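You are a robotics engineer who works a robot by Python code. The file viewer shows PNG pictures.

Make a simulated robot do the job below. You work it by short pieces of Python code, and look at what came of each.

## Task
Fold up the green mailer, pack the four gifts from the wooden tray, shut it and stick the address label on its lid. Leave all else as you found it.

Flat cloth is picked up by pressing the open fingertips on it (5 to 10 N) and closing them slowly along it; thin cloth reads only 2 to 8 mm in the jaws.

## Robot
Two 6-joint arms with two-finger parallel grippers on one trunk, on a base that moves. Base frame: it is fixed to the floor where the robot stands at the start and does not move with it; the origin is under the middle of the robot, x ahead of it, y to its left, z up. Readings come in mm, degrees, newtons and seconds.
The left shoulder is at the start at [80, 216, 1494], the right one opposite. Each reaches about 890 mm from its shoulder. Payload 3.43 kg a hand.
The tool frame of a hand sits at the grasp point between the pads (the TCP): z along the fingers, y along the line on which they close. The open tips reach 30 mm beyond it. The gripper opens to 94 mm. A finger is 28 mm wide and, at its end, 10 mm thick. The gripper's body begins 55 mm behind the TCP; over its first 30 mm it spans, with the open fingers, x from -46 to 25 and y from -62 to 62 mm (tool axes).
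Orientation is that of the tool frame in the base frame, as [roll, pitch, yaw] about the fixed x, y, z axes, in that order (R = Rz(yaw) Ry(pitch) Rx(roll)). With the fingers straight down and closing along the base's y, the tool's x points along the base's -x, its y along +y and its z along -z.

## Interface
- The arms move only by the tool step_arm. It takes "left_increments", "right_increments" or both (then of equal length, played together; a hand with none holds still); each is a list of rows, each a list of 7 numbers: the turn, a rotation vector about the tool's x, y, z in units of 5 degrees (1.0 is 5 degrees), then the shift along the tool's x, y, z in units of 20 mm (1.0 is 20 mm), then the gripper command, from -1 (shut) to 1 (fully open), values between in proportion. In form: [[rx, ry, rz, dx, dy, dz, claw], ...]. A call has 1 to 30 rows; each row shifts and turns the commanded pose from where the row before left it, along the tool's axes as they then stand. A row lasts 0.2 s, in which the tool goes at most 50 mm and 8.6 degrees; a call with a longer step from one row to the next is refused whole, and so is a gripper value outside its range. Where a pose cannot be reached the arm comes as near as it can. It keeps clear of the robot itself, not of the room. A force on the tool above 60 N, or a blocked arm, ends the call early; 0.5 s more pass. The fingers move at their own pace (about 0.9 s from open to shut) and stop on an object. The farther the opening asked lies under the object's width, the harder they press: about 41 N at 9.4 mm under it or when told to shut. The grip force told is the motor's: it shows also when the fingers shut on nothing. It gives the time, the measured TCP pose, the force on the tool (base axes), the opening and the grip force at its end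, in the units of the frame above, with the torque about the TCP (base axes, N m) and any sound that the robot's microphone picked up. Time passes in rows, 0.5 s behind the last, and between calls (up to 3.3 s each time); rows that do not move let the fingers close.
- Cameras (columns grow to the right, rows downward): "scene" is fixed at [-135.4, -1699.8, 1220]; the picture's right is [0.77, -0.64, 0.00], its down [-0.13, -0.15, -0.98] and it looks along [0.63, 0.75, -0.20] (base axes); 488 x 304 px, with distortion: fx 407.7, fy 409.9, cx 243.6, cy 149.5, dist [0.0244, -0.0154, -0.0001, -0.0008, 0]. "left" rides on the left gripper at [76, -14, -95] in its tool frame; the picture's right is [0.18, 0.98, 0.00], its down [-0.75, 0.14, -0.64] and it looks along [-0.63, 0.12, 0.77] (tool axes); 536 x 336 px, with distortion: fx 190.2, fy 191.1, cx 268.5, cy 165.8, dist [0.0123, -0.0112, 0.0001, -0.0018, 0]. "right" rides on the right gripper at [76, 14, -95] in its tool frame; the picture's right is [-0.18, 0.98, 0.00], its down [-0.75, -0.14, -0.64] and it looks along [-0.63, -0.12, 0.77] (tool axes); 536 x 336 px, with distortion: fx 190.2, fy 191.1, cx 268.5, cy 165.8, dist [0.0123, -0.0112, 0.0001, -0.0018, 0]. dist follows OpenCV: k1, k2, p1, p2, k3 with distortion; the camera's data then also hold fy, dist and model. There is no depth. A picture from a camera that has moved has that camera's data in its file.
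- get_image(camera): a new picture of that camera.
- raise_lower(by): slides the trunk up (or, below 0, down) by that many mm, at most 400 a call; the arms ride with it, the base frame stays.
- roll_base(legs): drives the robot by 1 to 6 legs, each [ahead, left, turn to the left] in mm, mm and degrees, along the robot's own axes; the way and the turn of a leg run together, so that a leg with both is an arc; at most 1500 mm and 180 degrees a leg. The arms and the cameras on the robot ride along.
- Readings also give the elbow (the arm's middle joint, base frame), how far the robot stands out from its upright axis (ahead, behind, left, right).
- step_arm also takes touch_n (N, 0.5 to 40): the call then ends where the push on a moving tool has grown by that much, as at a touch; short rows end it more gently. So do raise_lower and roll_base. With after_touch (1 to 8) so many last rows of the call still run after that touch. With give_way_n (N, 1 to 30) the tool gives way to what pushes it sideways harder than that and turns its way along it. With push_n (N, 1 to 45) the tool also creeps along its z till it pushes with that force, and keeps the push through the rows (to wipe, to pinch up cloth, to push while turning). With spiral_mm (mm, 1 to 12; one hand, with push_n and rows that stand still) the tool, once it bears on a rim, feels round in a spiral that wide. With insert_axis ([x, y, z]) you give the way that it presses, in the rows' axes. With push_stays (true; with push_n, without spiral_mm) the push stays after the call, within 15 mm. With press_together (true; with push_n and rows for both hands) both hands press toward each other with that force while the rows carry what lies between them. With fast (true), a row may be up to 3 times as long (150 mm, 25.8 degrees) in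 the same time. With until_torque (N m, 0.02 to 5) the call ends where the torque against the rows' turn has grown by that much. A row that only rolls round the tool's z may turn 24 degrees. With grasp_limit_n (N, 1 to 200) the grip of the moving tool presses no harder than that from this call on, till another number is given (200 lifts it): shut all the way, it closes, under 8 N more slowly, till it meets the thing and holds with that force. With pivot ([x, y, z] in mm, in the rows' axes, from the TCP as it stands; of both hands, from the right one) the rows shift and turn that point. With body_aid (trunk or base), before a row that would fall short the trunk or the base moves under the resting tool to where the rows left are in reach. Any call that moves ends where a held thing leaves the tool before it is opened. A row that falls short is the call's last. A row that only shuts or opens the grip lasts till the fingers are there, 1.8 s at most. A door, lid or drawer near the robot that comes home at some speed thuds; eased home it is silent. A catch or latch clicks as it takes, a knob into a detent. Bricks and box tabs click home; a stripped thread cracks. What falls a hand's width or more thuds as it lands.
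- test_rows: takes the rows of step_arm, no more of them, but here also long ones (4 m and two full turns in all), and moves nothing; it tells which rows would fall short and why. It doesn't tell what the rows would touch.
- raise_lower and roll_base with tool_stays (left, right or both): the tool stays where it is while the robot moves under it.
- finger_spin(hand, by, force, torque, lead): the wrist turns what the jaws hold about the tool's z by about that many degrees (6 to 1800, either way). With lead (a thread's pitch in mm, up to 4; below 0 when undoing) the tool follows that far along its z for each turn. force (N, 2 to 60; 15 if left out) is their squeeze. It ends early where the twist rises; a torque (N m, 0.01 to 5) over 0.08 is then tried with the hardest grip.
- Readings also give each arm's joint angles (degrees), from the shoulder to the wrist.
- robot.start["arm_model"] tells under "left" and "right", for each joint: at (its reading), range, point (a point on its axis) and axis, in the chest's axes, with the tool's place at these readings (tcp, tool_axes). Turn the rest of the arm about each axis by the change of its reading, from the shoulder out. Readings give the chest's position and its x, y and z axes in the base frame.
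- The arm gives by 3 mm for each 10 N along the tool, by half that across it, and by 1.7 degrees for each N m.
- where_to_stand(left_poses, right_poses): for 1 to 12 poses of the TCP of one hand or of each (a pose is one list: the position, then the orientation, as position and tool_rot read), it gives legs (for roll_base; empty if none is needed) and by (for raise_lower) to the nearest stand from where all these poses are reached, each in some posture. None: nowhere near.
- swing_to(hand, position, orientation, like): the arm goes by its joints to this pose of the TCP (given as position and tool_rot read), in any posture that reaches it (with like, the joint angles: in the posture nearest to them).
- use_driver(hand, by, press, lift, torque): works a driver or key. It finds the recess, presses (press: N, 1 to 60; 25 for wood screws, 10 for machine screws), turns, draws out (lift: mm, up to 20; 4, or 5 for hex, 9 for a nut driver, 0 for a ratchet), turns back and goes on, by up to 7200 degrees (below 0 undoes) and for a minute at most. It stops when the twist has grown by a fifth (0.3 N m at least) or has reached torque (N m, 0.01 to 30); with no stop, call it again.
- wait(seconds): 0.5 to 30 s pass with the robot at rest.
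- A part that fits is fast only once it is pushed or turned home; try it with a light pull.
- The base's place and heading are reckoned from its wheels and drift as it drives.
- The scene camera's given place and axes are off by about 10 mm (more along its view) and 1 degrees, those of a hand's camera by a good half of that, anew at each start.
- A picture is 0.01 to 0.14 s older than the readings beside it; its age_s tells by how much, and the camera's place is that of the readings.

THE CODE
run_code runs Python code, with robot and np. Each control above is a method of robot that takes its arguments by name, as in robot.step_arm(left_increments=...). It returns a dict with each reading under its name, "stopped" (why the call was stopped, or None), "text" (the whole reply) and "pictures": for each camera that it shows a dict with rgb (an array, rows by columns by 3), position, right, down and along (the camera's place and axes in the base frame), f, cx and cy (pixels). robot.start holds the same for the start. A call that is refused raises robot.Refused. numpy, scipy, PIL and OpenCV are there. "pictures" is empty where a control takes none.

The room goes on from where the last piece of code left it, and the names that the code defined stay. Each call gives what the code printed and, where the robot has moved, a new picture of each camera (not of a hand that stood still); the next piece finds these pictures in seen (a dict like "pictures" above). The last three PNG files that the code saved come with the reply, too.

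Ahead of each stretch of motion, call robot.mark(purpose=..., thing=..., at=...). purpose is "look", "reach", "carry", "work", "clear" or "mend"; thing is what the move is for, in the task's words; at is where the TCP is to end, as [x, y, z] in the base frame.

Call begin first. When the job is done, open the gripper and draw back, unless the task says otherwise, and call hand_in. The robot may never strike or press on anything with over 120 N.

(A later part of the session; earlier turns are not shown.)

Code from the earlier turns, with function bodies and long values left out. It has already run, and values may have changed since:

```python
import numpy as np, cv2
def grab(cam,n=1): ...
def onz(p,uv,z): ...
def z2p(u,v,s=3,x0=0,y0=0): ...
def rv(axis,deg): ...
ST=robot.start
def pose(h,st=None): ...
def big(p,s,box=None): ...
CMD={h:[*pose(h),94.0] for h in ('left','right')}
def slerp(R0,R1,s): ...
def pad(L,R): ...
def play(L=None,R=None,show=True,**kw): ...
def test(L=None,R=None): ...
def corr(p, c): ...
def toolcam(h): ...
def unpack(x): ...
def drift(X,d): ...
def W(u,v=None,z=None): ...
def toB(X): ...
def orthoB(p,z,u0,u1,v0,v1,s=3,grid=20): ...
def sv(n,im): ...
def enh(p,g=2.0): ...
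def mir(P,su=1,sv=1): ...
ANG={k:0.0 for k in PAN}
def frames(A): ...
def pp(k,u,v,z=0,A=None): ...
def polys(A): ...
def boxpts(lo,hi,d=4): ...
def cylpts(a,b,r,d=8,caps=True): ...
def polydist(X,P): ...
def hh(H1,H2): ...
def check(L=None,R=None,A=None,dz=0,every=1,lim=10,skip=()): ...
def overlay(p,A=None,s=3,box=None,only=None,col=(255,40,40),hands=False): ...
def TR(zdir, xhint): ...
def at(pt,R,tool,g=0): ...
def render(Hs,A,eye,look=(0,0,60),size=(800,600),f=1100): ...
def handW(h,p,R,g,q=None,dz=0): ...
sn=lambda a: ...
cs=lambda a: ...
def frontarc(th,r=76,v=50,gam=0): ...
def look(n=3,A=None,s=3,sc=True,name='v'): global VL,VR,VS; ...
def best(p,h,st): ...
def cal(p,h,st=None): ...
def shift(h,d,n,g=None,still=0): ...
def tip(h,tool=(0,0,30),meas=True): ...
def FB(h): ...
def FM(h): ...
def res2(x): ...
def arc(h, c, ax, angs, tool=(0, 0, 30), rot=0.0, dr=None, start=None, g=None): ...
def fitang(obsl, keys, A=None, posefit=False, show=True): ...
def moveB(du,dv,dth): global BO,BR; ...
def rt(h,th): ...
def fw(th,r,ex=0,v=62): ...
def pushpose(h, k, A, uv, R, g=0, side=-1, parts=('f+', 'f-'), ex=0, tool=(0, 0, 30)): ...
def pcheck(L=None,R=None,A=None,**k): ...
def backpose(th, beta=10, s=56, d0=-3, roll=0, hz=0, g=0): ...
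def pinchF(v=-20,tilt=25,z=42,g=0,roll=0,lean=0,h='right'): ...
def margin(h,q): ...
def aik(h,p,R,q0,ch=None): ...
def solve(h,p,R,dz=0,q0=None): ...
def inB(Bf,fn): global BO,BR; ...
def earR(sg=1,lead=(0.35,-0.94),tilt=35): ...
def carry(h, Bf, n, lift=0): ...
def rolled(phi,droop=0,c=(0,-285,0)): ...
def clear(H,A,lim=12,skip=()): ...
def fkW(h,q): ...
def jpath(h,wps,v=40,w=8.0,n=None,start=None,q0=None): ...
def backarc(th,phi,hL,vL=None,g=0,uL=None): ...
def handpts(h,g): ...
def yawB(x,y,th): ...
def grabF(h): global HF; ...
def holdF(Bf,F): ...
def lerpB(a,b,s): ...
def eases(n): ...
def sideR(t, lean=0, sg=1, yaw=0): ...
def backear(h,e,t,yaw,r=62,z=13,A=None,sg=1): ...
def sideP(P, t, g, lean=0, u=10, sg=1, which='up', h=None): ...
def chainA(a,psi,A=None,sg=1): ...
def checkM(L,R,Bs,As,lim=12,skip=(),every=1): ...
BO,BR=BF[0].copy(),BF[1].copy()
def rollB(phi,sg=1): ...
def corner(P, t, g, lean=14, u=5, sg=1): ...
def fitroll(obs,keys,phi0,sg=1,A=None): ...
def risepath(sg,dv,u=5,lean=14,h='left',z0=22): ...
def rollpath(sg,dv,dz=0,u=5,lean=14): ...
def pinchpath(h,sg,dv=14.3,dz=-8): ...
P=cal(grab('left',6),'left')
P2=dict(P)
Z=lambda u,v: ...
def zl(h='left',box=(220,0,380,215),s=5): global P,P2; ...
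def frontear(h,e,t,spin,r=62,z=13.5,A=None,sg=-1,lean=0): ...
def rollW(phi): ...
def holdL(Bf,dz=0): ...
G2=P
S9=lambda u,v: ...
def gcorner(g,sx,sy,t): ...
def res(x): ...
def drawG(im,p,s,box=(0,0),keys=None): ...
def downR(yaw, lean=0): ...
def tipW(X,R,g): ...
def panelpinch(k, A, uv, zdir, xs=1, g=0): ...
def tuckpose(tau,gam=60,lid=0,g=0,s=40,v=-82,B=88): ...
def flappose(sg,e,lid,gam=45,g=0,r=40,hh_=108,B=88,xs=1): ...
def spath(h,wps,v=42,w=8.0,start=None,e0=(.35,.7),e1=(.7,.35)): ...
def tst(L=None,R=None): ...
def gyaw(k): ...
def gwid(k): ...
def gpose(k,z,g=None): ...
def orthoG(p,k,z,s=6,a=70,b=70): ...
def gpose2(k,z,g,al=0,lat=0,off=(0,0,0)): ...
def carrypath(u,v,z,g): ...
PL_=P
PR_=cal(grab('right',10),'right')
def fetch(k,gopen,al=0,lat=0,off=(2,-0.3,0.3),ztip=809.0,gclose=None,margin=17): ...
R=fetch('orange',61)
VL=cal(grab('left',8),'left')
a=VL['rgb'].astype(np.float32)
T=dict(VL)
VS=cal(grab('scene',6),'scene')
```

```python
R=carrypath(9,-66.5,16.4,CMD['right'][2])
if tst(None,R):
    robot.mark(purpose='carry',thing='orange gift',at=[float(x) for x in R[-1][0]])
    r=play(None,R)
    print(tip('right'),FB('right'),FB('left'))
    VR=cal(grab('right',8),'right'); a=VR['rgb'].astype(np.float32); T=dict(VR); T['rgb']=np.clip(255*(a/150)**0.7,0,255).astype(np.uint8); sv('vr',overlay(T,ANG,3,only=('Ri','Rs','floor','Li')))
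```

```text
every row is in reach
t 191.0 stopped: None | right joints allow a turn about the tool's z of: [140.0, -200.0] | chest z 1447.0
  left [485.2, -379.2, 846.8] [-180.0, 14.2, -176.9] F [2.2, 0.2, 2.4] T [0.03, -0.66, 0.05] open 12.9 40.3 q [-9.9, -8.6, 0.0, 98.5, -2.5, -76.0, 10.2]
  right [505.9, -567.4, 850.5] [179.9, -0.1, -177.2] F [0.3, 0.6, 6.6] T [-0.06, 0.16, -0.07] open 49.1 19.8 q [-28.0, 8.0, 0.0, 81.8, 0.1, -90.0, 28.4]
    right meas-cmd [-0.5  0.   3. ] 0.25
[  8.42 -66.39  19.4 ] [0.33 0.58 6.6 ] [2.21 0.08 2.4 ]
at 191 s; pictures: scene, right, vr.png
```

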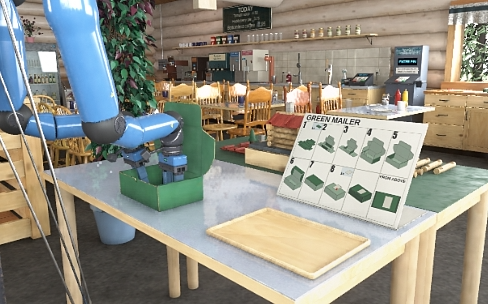

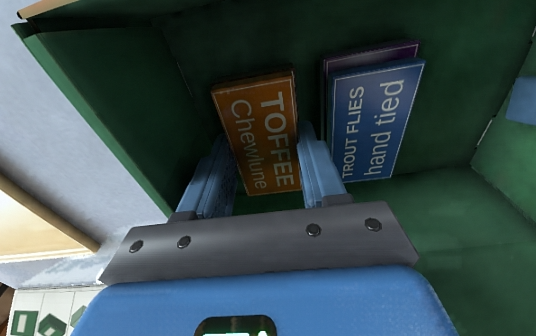

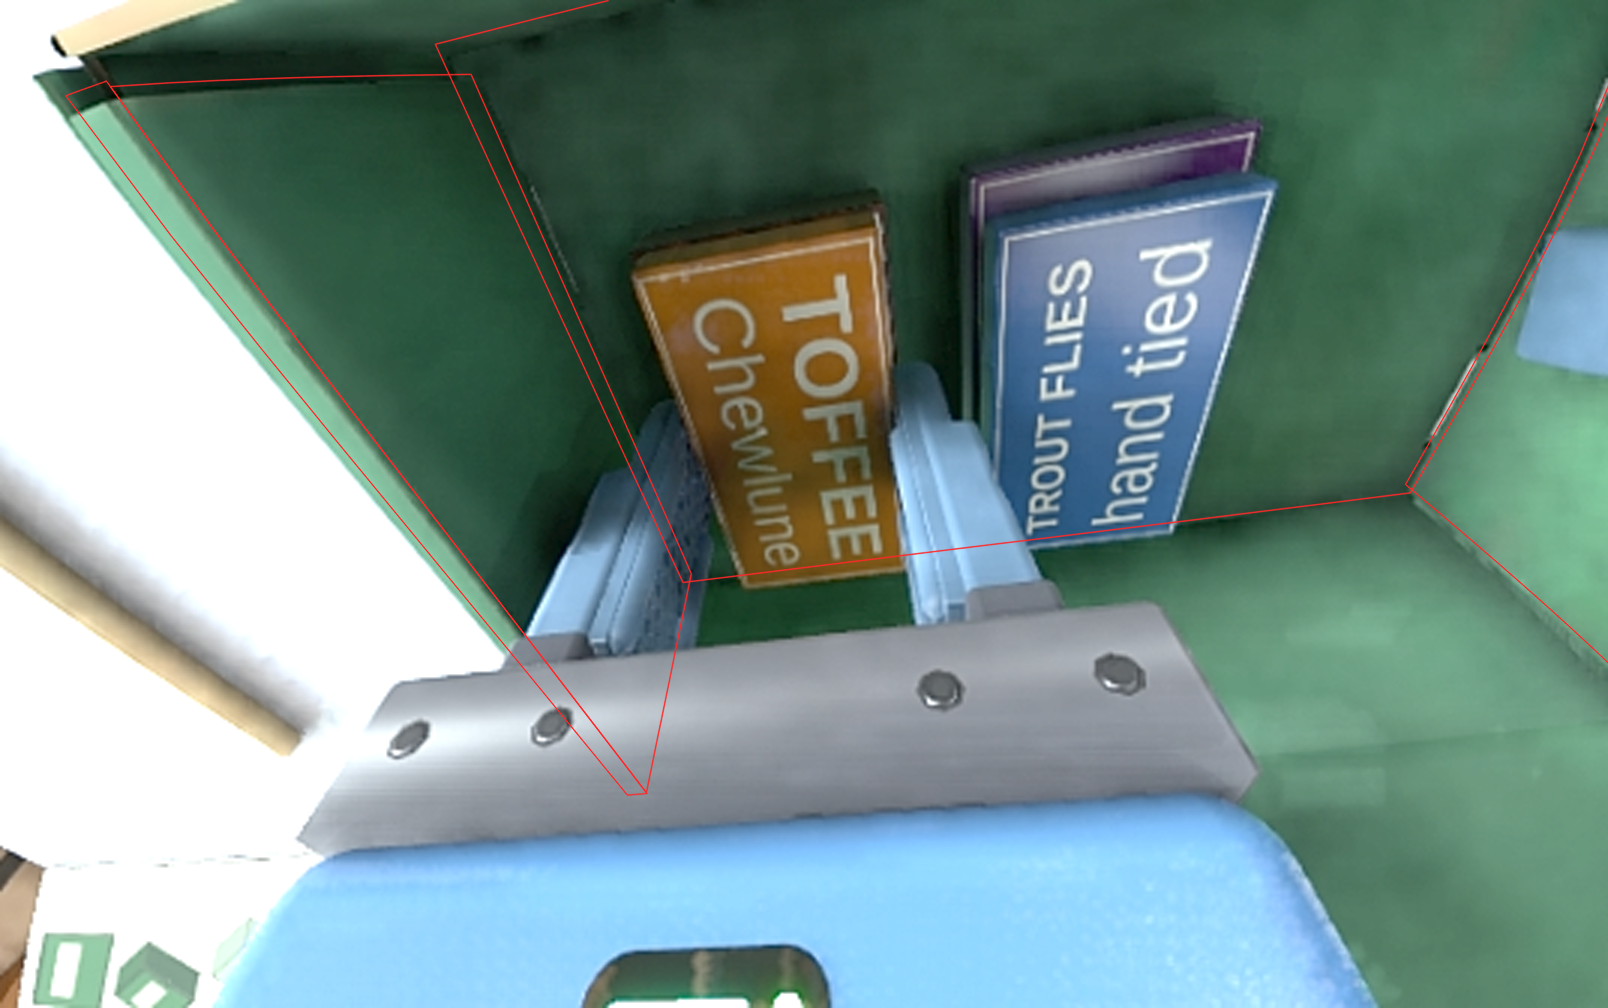

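```python
for nm,uv,z in (('strip in',(103,101),80.3),('strip out',(72,117),79.6),('strip in',(515,650),80.3),('strip out',(497,650),79.6),('outer top',(35,76),78.5),('F top',(57,36),76.5),('foot',(535,190),1.1),('foot',(577,290),1.1),('Lfoot',(1475,362),1.1),('Lfoot',(1433,437),1.1)): print(nm,toB(onz(VR,z2p(*uv),801.1+z))[0].round(1))
print(tip('right'),tip('right',meas=False))
```

```text
strip in [ -76.4 -119.    80.3]
strip out [ -76.1 -124.3   79.6]
strip in [  12.7 -121.3   80.3]
strip out [  12.9 -125.5   79.6]
outer top [ -80.3 -126.4   78.5]
F top [ -82.9 -123.1   76.5]
foot [ -52.1 -116.4    1.1]
foot [ -29.  -116.7    1.1]
Lfoot [ 32.5 120.4   1.1]
Lfoot [ 57.4 120.4   1.1]
[  8.42 -66.39  19.4 ] [  9.  -66.5  16.4]
at 191 s; pictures: none, as the robot has not moved
```

```python
def presspose(sg,v,z,g,u=6,a=8,lean=0,which='lo'):
    R=sideR(-a,lean,sg); s=np.sign((BR.T@R[:,1])[1]*sg)*(1 if which=='lo' else -1)
    return at((u,v,z),R,(0,s*(g/2+5),30),g)
p,Q,_=CMD['right']; Rb=downR(3)
R=[(p,Q,58)]+[tipW(W(9,-66.5,zz),Rb,58) for zz in (29,56)]+[presspose(-1,-103,84,58,8,3),presspose(-1,-112,97,58,7,6),presspose(-1,-119.5,93,58),presspose(-1,-120,84,58),presspose(-1,-120,79,58),presspose(-1,-120,74,58),presspose(-1,-120,69.5,58)]
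check(None,R,lim=10,skip=('eFL','eBL','floor','eFR','eBR'))
if tst(None,R):
    robot.mark(purpose='clear',thing='orange gift',at=[float(x) for x in R[3][0]])
    r=play(None,R[:1],show=False)
    robot.mark(purpose='work',thing='right side wall of the green mailer',at=[float(x) for x in R[-1][0]])
    r=play(None,R[1:])
    print(tip('right'),FB('right'),FB('left'))
    VR=cal(grab('right',6),'right'); a=VR['rgb'].astype(np.float32); T=dict(VR); T['rgb']=np.clip(255*(a/170)**0.7,0,255).astype(np.uint8); sv('vr',overlay(T,ANG,3,only=('Ri','Rs','floor','Li')))
```

```text
0  r q[-28, 8, 81, 0, -89, 28] {'f-:Ri': 7.4} hh 99.0
1  r q[-28, 8, 84, 0, -92, 28] {'f-:Ri': 7.4} hh 98.9
2  r q[-28, 8, 89, 0, -96, 28] {'f-:Ri': 7.8} hh 99.0
3  r q[-29, 8, 93, -3, -102, 29] {} hh 97.8
4  r q[-30, 9, 94, -5, -106, 28] {} hh 104.0
5  r q[-30, 8, 93, -7, -106, 28] {} hh 107.7
6  r q[-30, 8, 92, -7, -104, 28] {'f-:Ro': 5.1, 'f-:Ri': 4.3} hh 106.9
7  r q[-30, 8, 91, -7, -103, 28] {'f-:Ro': 0.2, 'f-:Ri': 0.0} hh 106.3
8  r q[-30, 8, 90, -7, -102, 29] {'f-:Ro': -1.0, 'f-:Ri': -0.6} hh 105.6
9  l q {'f+:Lo': -0.7, 'f+:Li': 2.3, 'f-:Lo': 0.9, 'f-:Li': -0.8} r q[-30, 8, 89, -7, -101, 29] {'f-:Ro': -1.0, 'f-:Ri': -1.1} hh 105.0
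every row is in reach
t 194.8 stopped: None | right joints allow a turn about the tool's z of: [140.0, -200.0] | chest z 1446.6
  left [484.9, -379.1, 846.8] [180.0, 14.2, -176.8] F [2.2, 0.1, 2.0] T [0.02, -0.64, 0.07] open 12.9 41.0 q [-9.9, -8.5, 0.0, 98.4, -2.5, -75.9, 10.3]
  right [505.2, -581.7, 901.9] [-171.3, 0.0, -177.6] F [-3.8, 0.6, 16.9] T [-0.58, -0.07, -0.09] open 58.5 0.3 q [-30.1, 8.7, 0.0, 89.9, -7.5, -102.9, 29.4]
    right meas-cmd [0.9 1.5 6.3] 0.92
[  6.98 -85.22  71.15] [-3.76  0.8  16.9 ] [ 2.2  -0.02  2.  ]
at 195 s; pictures: scene, right, vr.png
```

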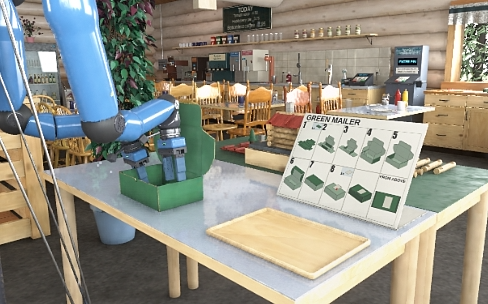

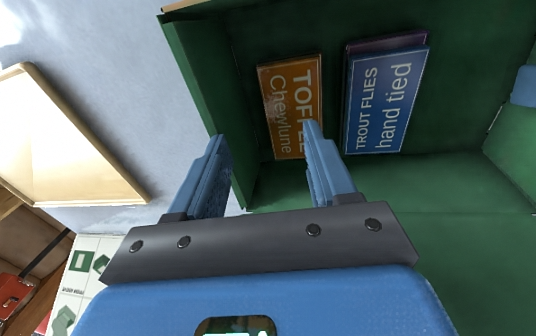

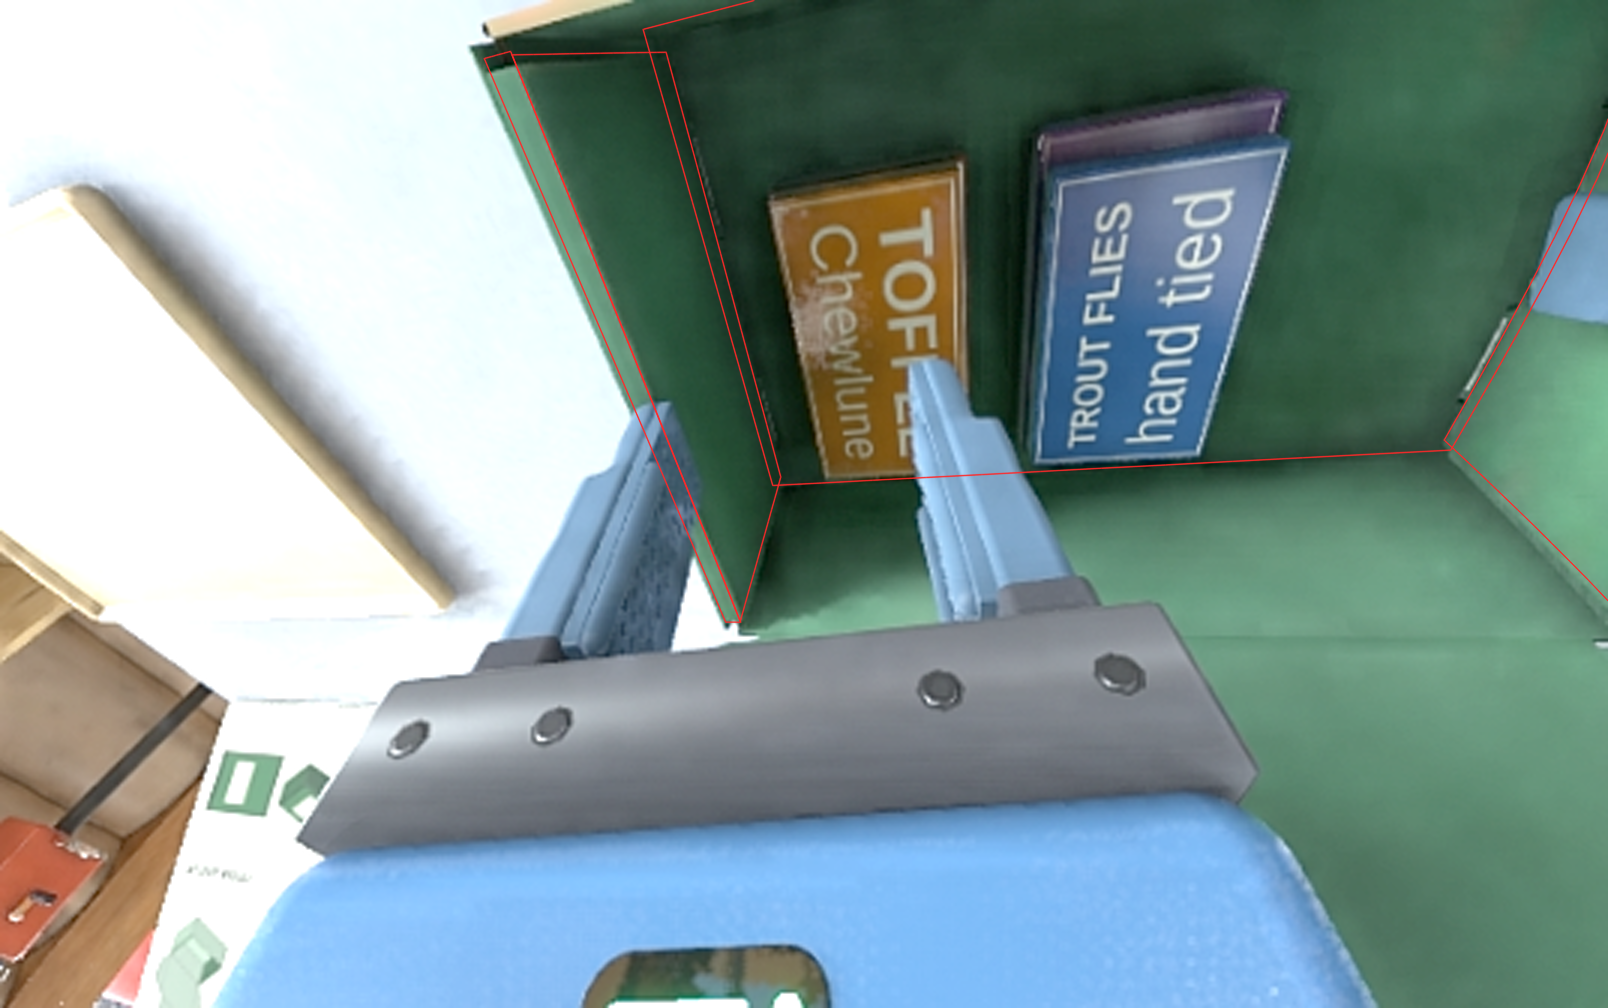

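```python
R=shift('right',(0,0,-4.5),2,still=2)
r=play(None,R)
print(tip('right'),FM('right'),FM('left'))
VR=cal(grab('right',8),'right'); a=VR['rgb'].astype(np.float32); T=dict(VR); T['rgb']=np.clip(255*(a/150)**0.7,0,255).astype(np.uint8); sv('vr',big(T,7,(140,0,300,180)))
```

```text
t 195.8 stopped: None | right joints allow a turn about the tool's z of: [140.0, -200.0] | chest z 1447.1
  left [483.9, -379.5, 846.3] [-179.9, 14.3, -176.8] F [3.3, -0.1, 2.2] T [-0.04, -0.1, 0.1] open 12.9 41.1 q [-9.9, -8.5, 0.0, 98.4, -2.5, -76.0, 10.4]
  right [504.2, -581.9, 900.9] [-170.3, 0.1, -177.7] F [-5.7, -0.1, 25.0] T [-0.95, -0.1, -0.17] open 58.6 2.5 q [-30.5, 9.1, 0.0, 89.0, -8.4, -103.1, 29.7]
    right meas-cmd [-0.1  1.3  9.8] 1.84
[  6.01 -85.89  70.23] [-5.33  0.81 25.54] [ 3.72 -0.54  1.61]
at 196 s; pictures: scene, vr.png
```

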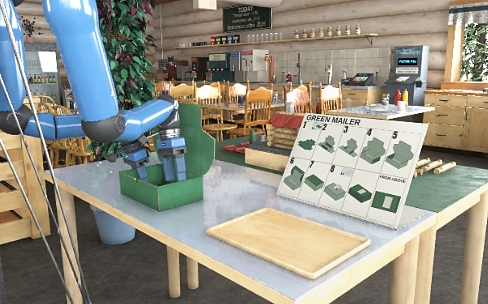

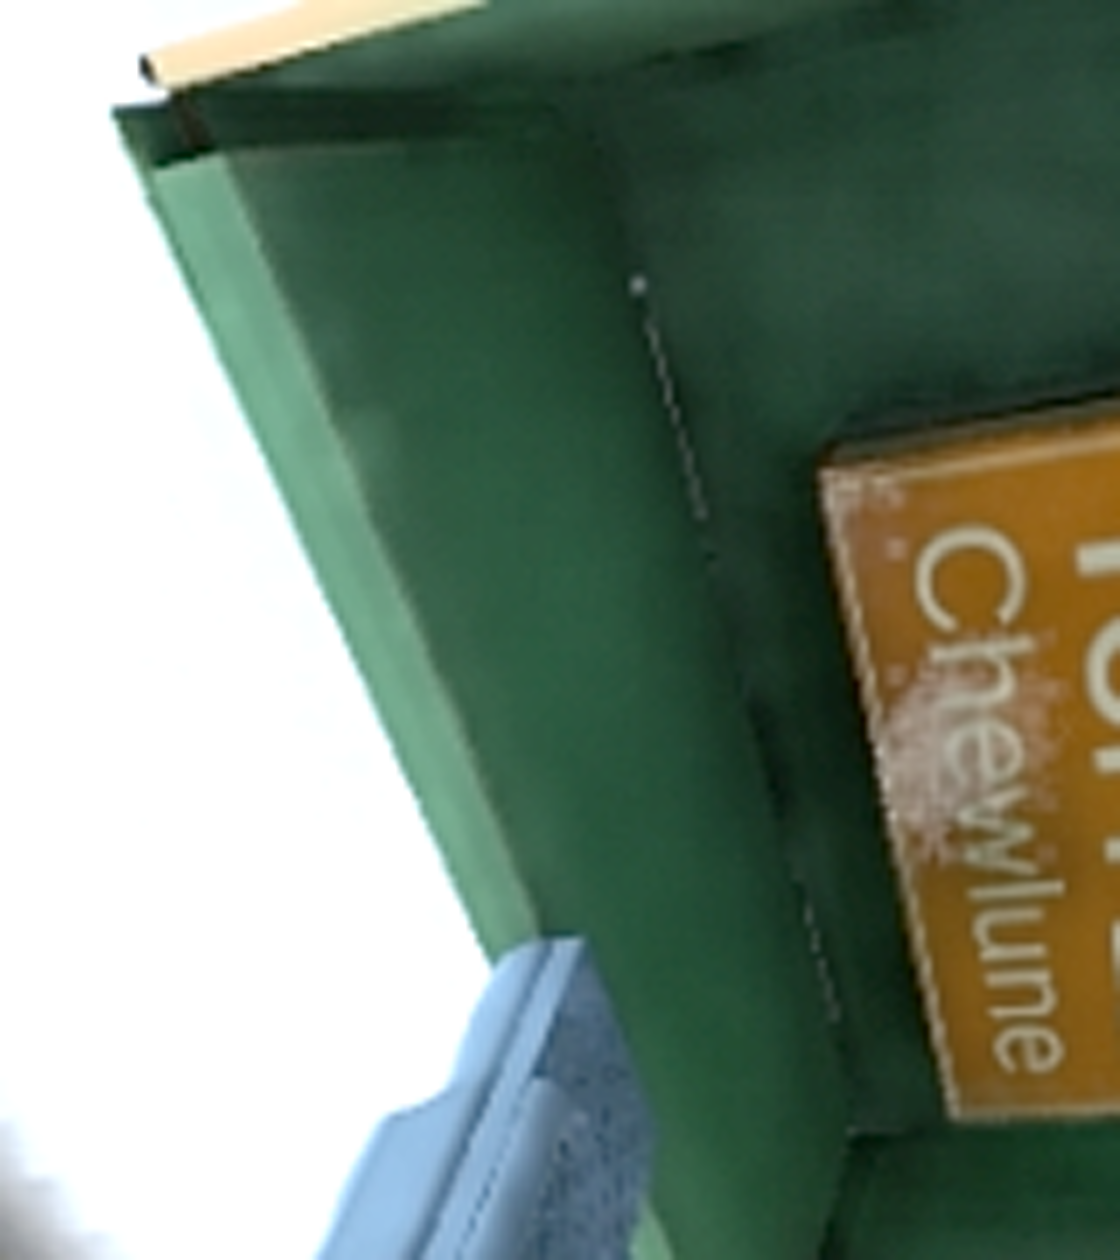

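```python
moveB(1,0.5,0); ANG['F']=87; ANG['B']=88
def back(ps,d,g=None): return (ps[0]-d*ps[1][:,2],ps[1],ps[2] if g is None else g)
pre=back(tuckpose(0,g=32,s=36,v=-76),62)
p,Q,_=CMD['right']
w0=(p+[0,0,30],Q,58)
w1=at((15,-150,200),slerp(Q,pre[1],.45),(0,0,30),45)
w2=at((50,-150,288),slerp(Q,pre[1],.82),(0,0,30),36)
R=spath('right',[w0,w1,w2,pre],e0=(.3,.7))
check(None,R,lim=25,skip=('eFL','eBL','floor','eFR','eBR','Lo','Li'))
tst(None,R)
T=[tuckpose(t,s=36,v=-76) for t in np.linspace(0,102,8)]
old=CMD['right']; CMD['right']=list(T[0]); check(None,T,[{**ANG,'tuck':t} for t in np.linspace(0,102,8)],lim=25,skip=('eFL','eBL','floor','eFR','eBR','Lo','Li','tuck')); CMD['right']=old
tst(None,R+T)
```

```text
0  r q[-30, 8, 90, -7, -103, 28] {'f-:Ro': -0.1, 'f-:Ri': -0.1} hh 106.0
1  r q[-29, 9, 94, -6, -107, 29] {'f-:Ro': 21.4, 'f-:Ri': 20.7} hh 110.5
2  r q[-26, 10, 97, -1, -112, 33] {} hh 119.5
3  r q[-21, 11, 99, 4, -116, 36] ERR 1 {'body:lid': 21.9, 'body:tuck': 20.7} hh 135.8
4  r q[-16, 11, 101, 10, -120, 40] ERR 5 {'body:lid': 20.4, 'body:dR': 19.1, 'body:tuck': 20.3} hh 156.1
5  r q[-12, 12, 102, 15, -123, 44] ERR 8 {'body:lid': 23.3, 'body:dR': 23.4, 'body:tuck': 18.7} hh 173.6
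6  r q[-7, 13, 102, 21, -125, 48] ERR 10 {} hh 190.4
7  r q[-3, 14, 102, 27, -127, 55] ERR 12 {} hh 203.5
8  r q[-1, 15, 102, 33, -128, 62] ERR 13 {} hh 213.5
9  r q[2, 16, 102, 40, -129, 70] ERR 14 {} hh 221.3
10  r q[4, 17, 102, 47, -129, 79] ERR 14 {} hh 228.4
11  r q[6, 18, 102, 52, -128, 87] ERR 13 {} hh 237.1
12  r q[8, 18, 102, 57, -125, 94] ERR 10 {} hh 243.4
13  r q[10, 18, 101, 61, -122, 100] ERR 7 {} hh 244.3
14  r q[10, 19, 99, 64, -117, 105] ERR 2 {} hh 242.4
15  r q[10, 19, 98, 65, -113, 109] {} hh 241.0
16  l q {'f+:table': 13.8, 'f-:table': 13.8} r q[10, 19, 97, 66, -111, 111] {} hh 240.7
right hand would fall short: row 4, 5, 6, 7, 8, 9, 10, 11, 12, 13 (row 4: joint 5 at its end (1 is at the shoulder); short by 10.0 mm and 3.0 degrees; another posture of the arm reaches the last pose; with body_aid the robot looks for a place from which the rows are in reach)
0  l q {'f+:table': 13.8, 'f-:table': 13.8} r q[3, 16, 95, 63, -104, 109] {'f+:lid': 22.8, 'f-:lid': 22.8} hh 196.1
1  l q {'f+:table': 13.8, 'f-:table': 13.8} r q[3, 10, 103, 61, -98, 98] {'f+:lid': 22.8, 'f-:lid': 22.8} hh 188.7
2  l q {'f+:table': 13.8, 'f-:table': 13.8} r q[4, 4, 108, 61, -90, 84] {'f+:lid': 22.8, 'f-:lid': 22.8} hh 182.2
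3  l q {'f+:table': 13.8, 'f-:table': 13.8} r q[4, -2, 110, 63, -82, 68] {'f+:lid': 22.8, 'f-:lid': 22.8} hh 176.9
4  l q {'f+:table': 13.8, 'f-:table': 13.8} r q[4, -7, 110, 68, -74, 50] {'f+:lid': 22.8, 'f-:lid': 22.8} hh 173.4
5  l q {'f+:table': 13.8, 'f-:table': 13.8} r q[4, -10, 107, 77, -67, 29] {'f+:lid': 22.8, 'f-:lid': 22.8} hh 172.0
6  l q {'f+:table': 13.8, 'f-:table': 13.8} r q[4, -11, 101, 87, -64, 5] {'f+:lid': 22.8, 'f-:lid': 22.8} hh 171.3
7  l q {'f+:table': 13.8, 'f-:table': 13.8} r q[4, -9, 92, 99, -66, -18] {'f+:lid': 22.3, 'f-:lid': 20.2} hh 167.2
right hand would fall short: row 4, 5, 6, 7, 8, 9, 10, 11, 12, 13, 14, 15, 16, 17, 18, 19 (row 4: joint 5 at its end (1 is at the shoulder); short by 10.0 mm and 3.0 degrees; another posture of the arm reaches the last pose; with body_aid the robot looks for a place from which the rows are in reach)
at 196 s; pictures: scene
```

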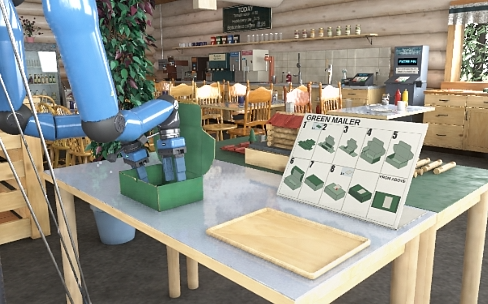

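```python
pre=back(tuckpose(0,gam=64,g=32,s=35,v=-76),60)
w0=(p+[-2,-3,28],BR@rv((0,1,0),-4)@BR.T@Q,58)
Rm=TR((0.35,0.55,-0.72),(-0.55,0.7,0.3))
w1=at((25,-128,215),Rm,(0,0,30),44)
R=jpath('right',[w0,w1,pre],v=42,w=8)
check(None,R,lim=25,skip=('eFL','eBL','floor','eFR','eBR','Lo','Li'))
print([toB(a[0]+30*a[1][:,2]).round().tolist() for a in R])
T=[tuckpose(t,gam=64,s=35,v=-76) for t in np.linspace(0,102,8)]
tst(None,R+T)
```

```text
0  r q[-30, 7, 94, -9, -102, 29] {'f-:Ro': 5.9, 'f-:Ri': 5.0} hh 108.8
1  r q[-29, 3, 103, -7, -102, 31] {} hh 120.2
2  r q[-26, 0, 109, -3, -100, 34] {} hh 134.6
3  r q[-22, -1, 112, 1, -99, 37] {} hh 143.2
4  r q[-19, -3, 115, 5, -97, 41] {} hh 152.0
5  r q[-15, -4, 118, 10, -96, 45] {} hh 159.8
6  r q[-12, -5, 120, 15, -94, 49] {} hh 168.5
7  r q[-8, -6, 121, 19, -93, 53] {} hh 178.3
8  r q[-5, -7, 122, 24, -92, 57] {} hh 188.8
9  r q[-2, -7, 123, 29, -91, 61] {} hh 199.0
10  r q[1, -7, 124, 34, -91, 66] {} hh 206.4
11  r q[3, -7, 123, 39, -91, 71] {} hh 206.5
12  r q[4, -5, 121, 44, -92, 77] {} hh 204.0
13  r q[6, -2, 118, 49, -95, 83] {'f+:lid': 23.0, 'f+:dR': 23.9, 'f+:tuck': 21.4} hh 202.3
14  r q[7, 2, 114, 54, -97, 88] {'f+:lid': 21.0, 'f+:dR': 23.3, 'f+:tuck': 12.6} hh 204.3
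15  r q[9, 6, 109, 58, -101, 94] {'f+:lid': 23.9, 'f+:tuck': 3.2} hh 210.2
16  r q[10, 11, 103, 63, -104, 100] {'f+:tuck': 6.1} hh 220.1
17  r q[10, 15, 98, 67, -108, 106] {'f+:tuck': 18.0, 'f-:tuck': 24.6} hh 232.7
18  l q {'f+:table': 13.8, 'f-:table': 13.8} r q[11, 18, 95, 69, -110, 108] {} hh 240.2
[[5.0, -89.0, 81.0], [4.0, -94.0, 108.0], [5.0, -101.0, 123.0], [8.0, -107.0, 134.0], [11.0, -112.0, 145.0], [13.0, -117.0, 156.0], [16.0, -121.0, 167.0], [19.0, -125.0, 178.0], [22.0, -128.0, 190.0], [24.0, -129.0, 202.0], [25.0, -128.0, 213.0], [27.0, -125.0, 224.0], [33.0, -122.0, 232.0], [42.0, -121.0, 241.0], [53.0, -120.0, 250.0], [64.0, -122.0, 261.0], [76.0, -124.0, 273.0], [87.0, -128.0, 289.0], [91.0, -130.0, 297.0]]
every row is in reach
at 196 s; pictures: scene
```

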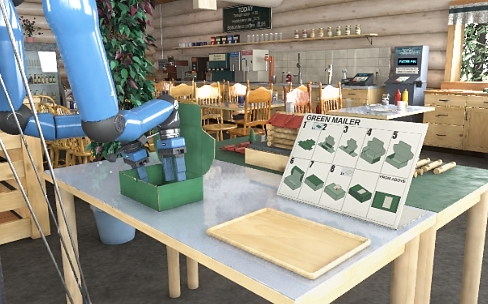

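```python
pre=back(tuckpose(0,gam=64,g=32,s=35,v=-76),63)
qm=np.array([0,6,0,110,33,-108,70.]); pm,Rm=fkW('right',qm); print(toB(pm+30*Rm[:,2]).round())
w1=at((42,-150,215),Rm,(0,0,30),44)
R=jpath('right',[w0,w1,pre],v=44,w=8.2)
check(None,R,lim=25,skip=('eFL','eBL','floor','eFR','eBR','Lo','Li'))
print([toB(a[0]+30*a[1][:,2]).round().tolist() for a in R])
ok=tst(None,R+T)
```

```text
[  43. -135.  196.]
0  r q[-30, 7, 94, -9, -102, 29] {'f-:Ro': 5.8, 'f-:Ri': 5.1} hh 109.6
1  r q[-28, 6, 101, -7, -105, 31] {} hh 117.0
2  r q[-25, 6, 105, -3, -107, 35] {} hh 127.7
3  r q[-21, 6, 107, 2, -108, 39] {'body:lid': 20.9, 'body:dR': 21.4, 'body:tuck': 20.9} hh 139.4
4  r q[-17, 6, 108, 6, -109, 44] {'body:dR': 24.7, 'body:tuck': 24.0} hh 152.4
5  r q[-13, 6, 110, 11, -110, 48] {'f+:lid': 23.3, 'f+:dR': 24.7, 'body:tuck': 18.4} hh 167.6
6  r q[-9, 7, 111, 16, -111, 53] {'f+:lid': 19.0, 'f+:dR': 18.0, 'f+:tuck': 24.5} hh 184.7
7  r q[-5, 7, 111, 22, -111, 58] {'f+:lid': 21.7, 'f+:dR': 14.1} hh 202.6
8  r q[-1, 7, 112, 27, -112, 63] {'f+:dR': 12.4} hh 215.9
9  r q[2, 7, 112, 33, -112, 69] {'f+:dR': 11.5} hh 225.9
10  r q[4, 7, 112, 39, -112, 75] {'f+:dR': 13.8} hh 231.8
11  r q[6, 9, 110, 45, -112, 81] {'f+:dR': 19.4, 'f+:tuck': 22.5} hh 232.1
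12  r q[8, 11, 107, 51, -112, 88] {'f+:tuck': 17.4} hh 230.2
13  r q[9, 13, 104, 56, -111, 94] {'f+:tuck': 15.8} hh 231.0
14  r q[10, 15, 101, 62, -111, 100] {'f+:tuck': 17.2} hh 234.3
15  r q[11, 17, 97, 67, -110, 106] {'f+:tuck': 23.5} hh 239.7
16  l q {'f+:table': 13.8, 'f-:table': 13.8} r q[11, 18, 95, 69, -110, 108] {} hh 242.9
[[5.0, -90.0, 81.0], [13.0, -91.0, 117.0], [19.0, -99.0, 135.0], [24.0, -108.0, 147.0], [29.0, -118.0, 158.0], [33.0, -127.0, 168.0], [36.0, -136.0, 178.0], [39.0, -143.0, 189.0], [41.0, -149.0, 200.0], [42.0, -151.0, 212.0], [44.0, -147.0, 225.0], [49.0, -144.0, 238.0], [58.0, -142.0, 251.0], [67.0, -139.0, 264.0], [77.0, -137.0, 278.0], [87.0, -134.0, 292.0], [91.0, -133.0, 298.0]]
every row is in reach
at 196 s; pictures: scene
```

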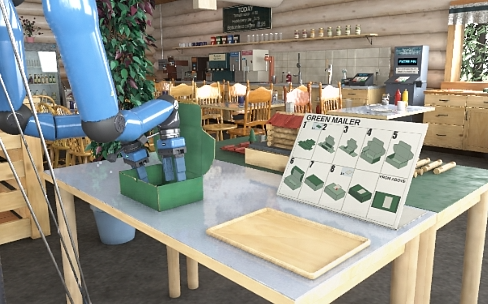

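```python
robot.mark(purpose='reach',thing='tuck flap of the green mailer',at=[float(x) for x in T[0][0]])
r=play(None,R)
print(tip('right'),tip('right',meas=False),FB('left'))
look()
```

```text
t 199.8 stopped: None | right joints allow a turn about the tool's z of: [60.0, -280.0] | chest z 1447.1
  left [484.4, -379.5, 846.3] [179.8, 14.2, -176.9] F [-0.8, -0.1, 3.1] T [0.03, -0.19, 0.0] open 12.9 40.8 q [-10.0, -8.7, 0.0, 98.7, -2.6, -76.0, 10.3]
  right [595.2, -657.4, 1112.0] [-174.5, -63.9, 87.7] F [-0.2, 0.3, -1.5] T [-0.02, 0.01, -0.01] open 36.4 0.1 q [11.3, 17.6, 0.0, 95.4, 69.5, -110.0, 109.2]
    right meas-cmd [ 0.2 -1.9 -0.7] 0.55
[  91.55 -134.53  297.76] [  91.42 -132.62  298.44] [-0.8  -0.06  3.1 ]
at 200 s; pictures: scene, right, vl.png, vr.png, vs.png
```

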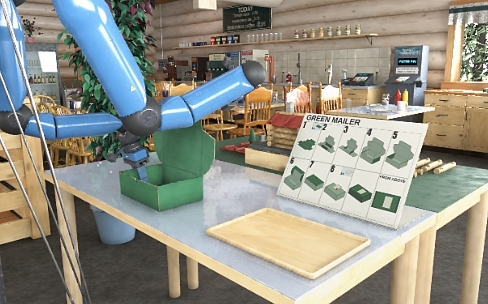

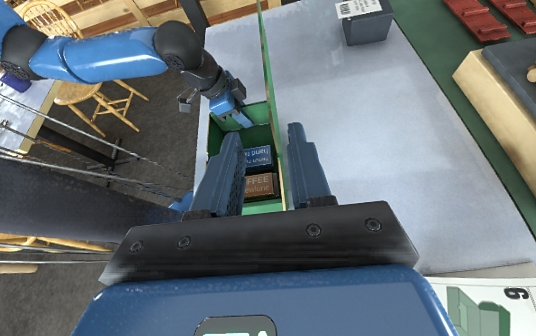

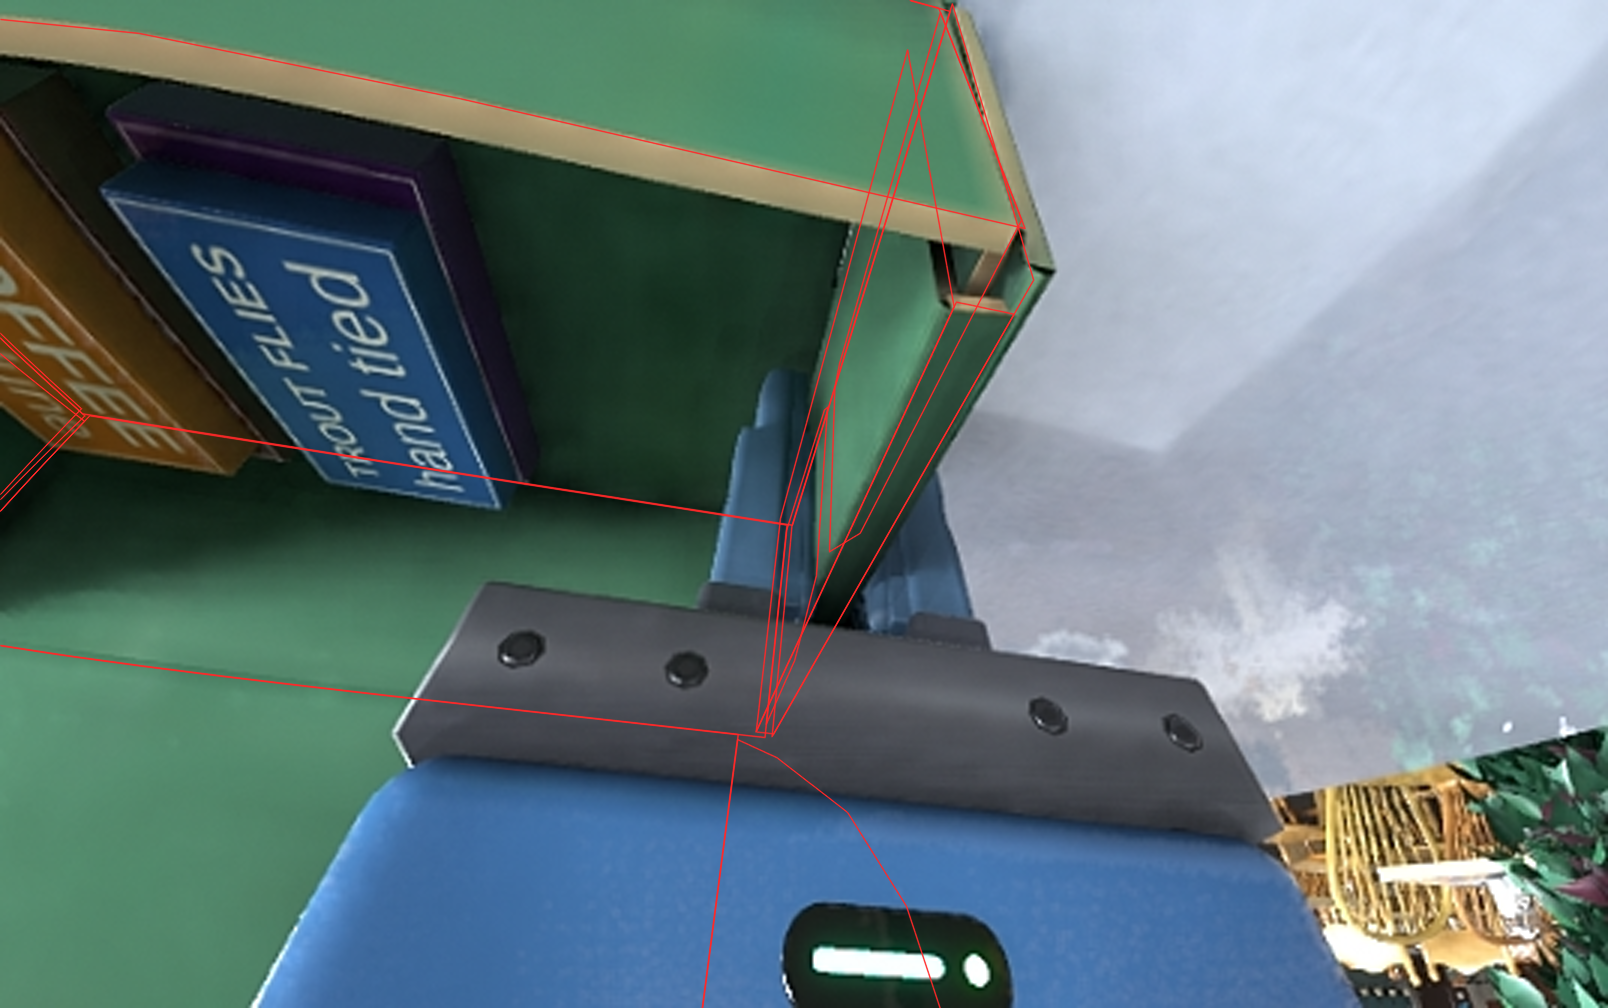

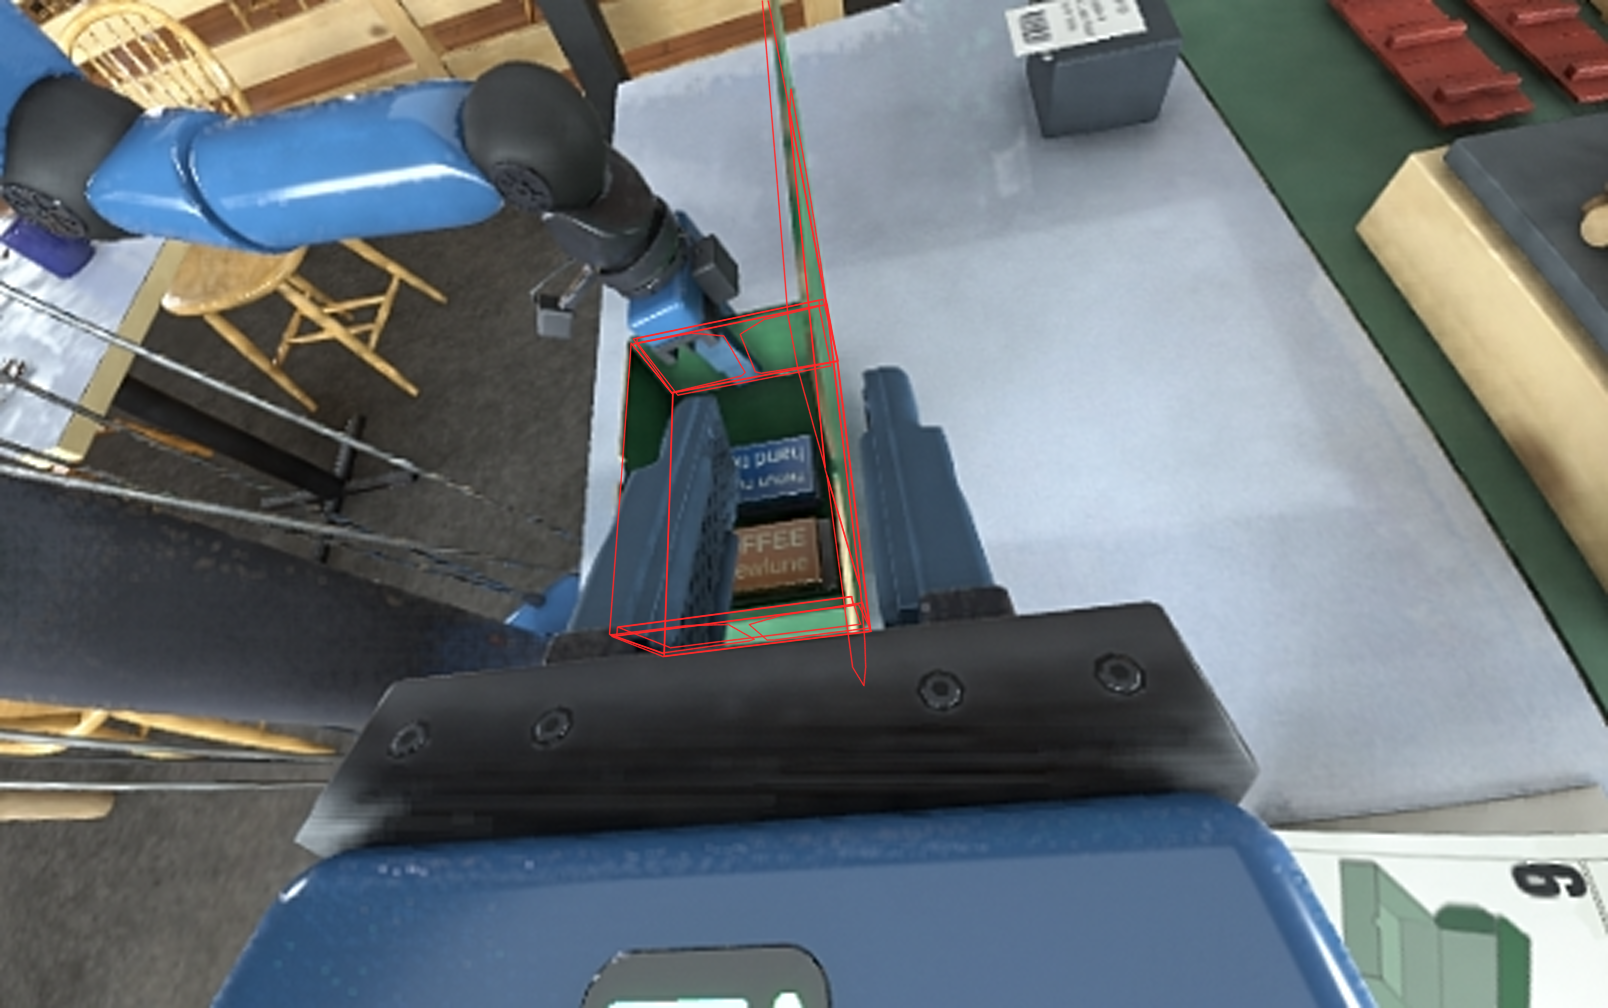

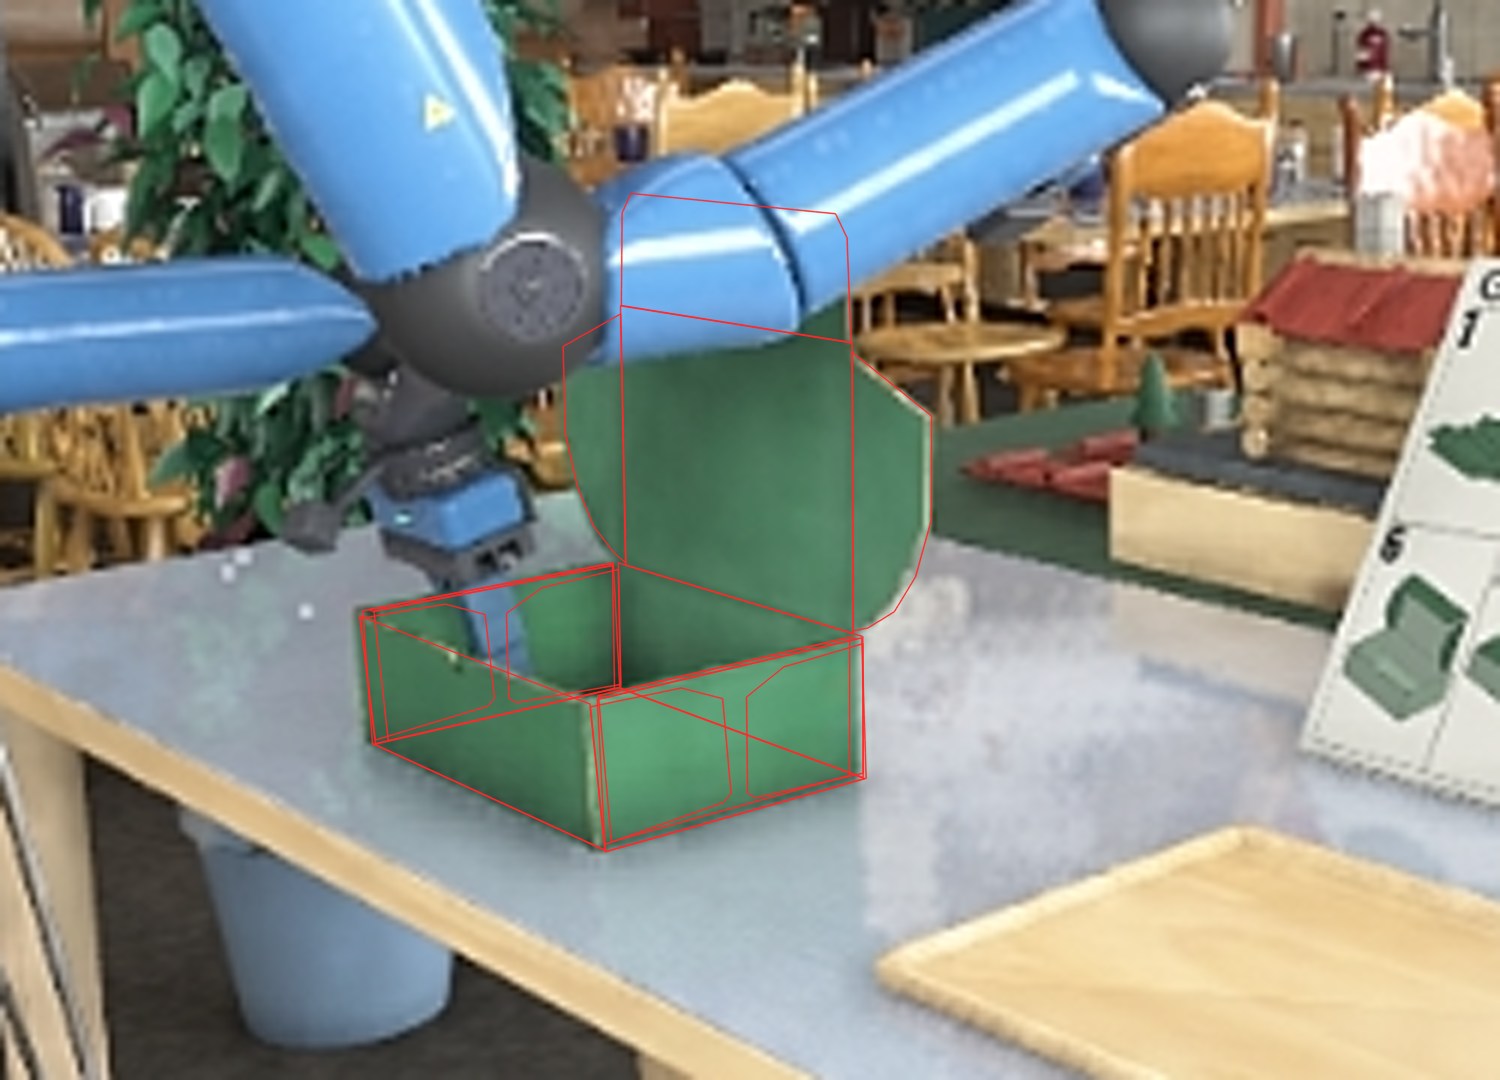

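```python
LABV=cal(grab('right',8),'right')
ANG['B']=87.8
T0=tuckpose(0,gam=64,s=35,v=-76,B=87.8,g=28)
R=[back(T0,50),back(T0,28),back(T0,8),T0,(T0[0],T0[1],0)]
r=play(None,R)
print(FB('right'),FB('left'))
ts=102*eases(14)
R=[tuckpose(t,gam=64,s=35,v=-76,B=87.8) for t in ts]
if 5<ST['right_opening']<9 and tst(None,R):
    robot.mark(purpose='work',thing='tuck flap of the green mailer',at=[float(x) for x in R[-1][0]])
    r=play(None,R)
    print(FB('right'),FB('left'))
    look(A={**ANG,'tuck':102})
```

```text
t 201.7 stopped: None | right joints allow a turn about the tool's z of: [60.0, -280.0] | chest z 1447.1
  left [484.4, -379.5, 846.3] [179.8, 14.2, -176.9] F [-1.2, -0.1, 3.8] T [-0.02, -0.2, 0.03] open 12.9 41.3 q [-10.0, -8.7, 0.0, 98.7, -2.6, -76.0, 10.3]
  right [590.5, -599.0, 1084.6] [-174.7, -64.1, 87.9] F [0.7, 0.0, 0.2] T [0.02, -0.08, 0.04] open 6.2 40.9 q [4.0, 15.2, 0.0, 93.8, 66.5, -102.1, 107.9]
    right meas-cmd [-1.6 -0.  -0.4] 0.41
[ 0.7  -0.04  0.2 ] [-1.2  -0.04  3.8 ]
every row is in reach
t 204.9 stopped: None | right joints allow a turn about the tool's z of: [180.0, -150.0] | chest z 1447.1
  left [485.4, -379.4, 846.0] [179.9, 14.4, -176.8] F [2.0, 1.4, 2.9] T [0.0, -0.28, 0.04] open 12.9 41.3 q [-10.0, -8.7, 0.0, 98.7, -2.6, -75.9, 10.4]
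  right [545.5, -600.7, 1028.4] [85.5, 8.5, 156.5] F [-0.9, 0.5, 0.7] T [-0.04, 0.12, 0.29] open 6.5 41.1 q [5.7, -7.1, 0.0, 91.1, 96.7, -70.3, -16.4]
    right meas-cmd [ 2.6  0.8 -0.3] 0.37
[-0.87  0.55  0.7 ] [2.07 1.29 2.9 ]
at 205 s; pictures: scene, right, vl.png, vr.png, vs.png
```

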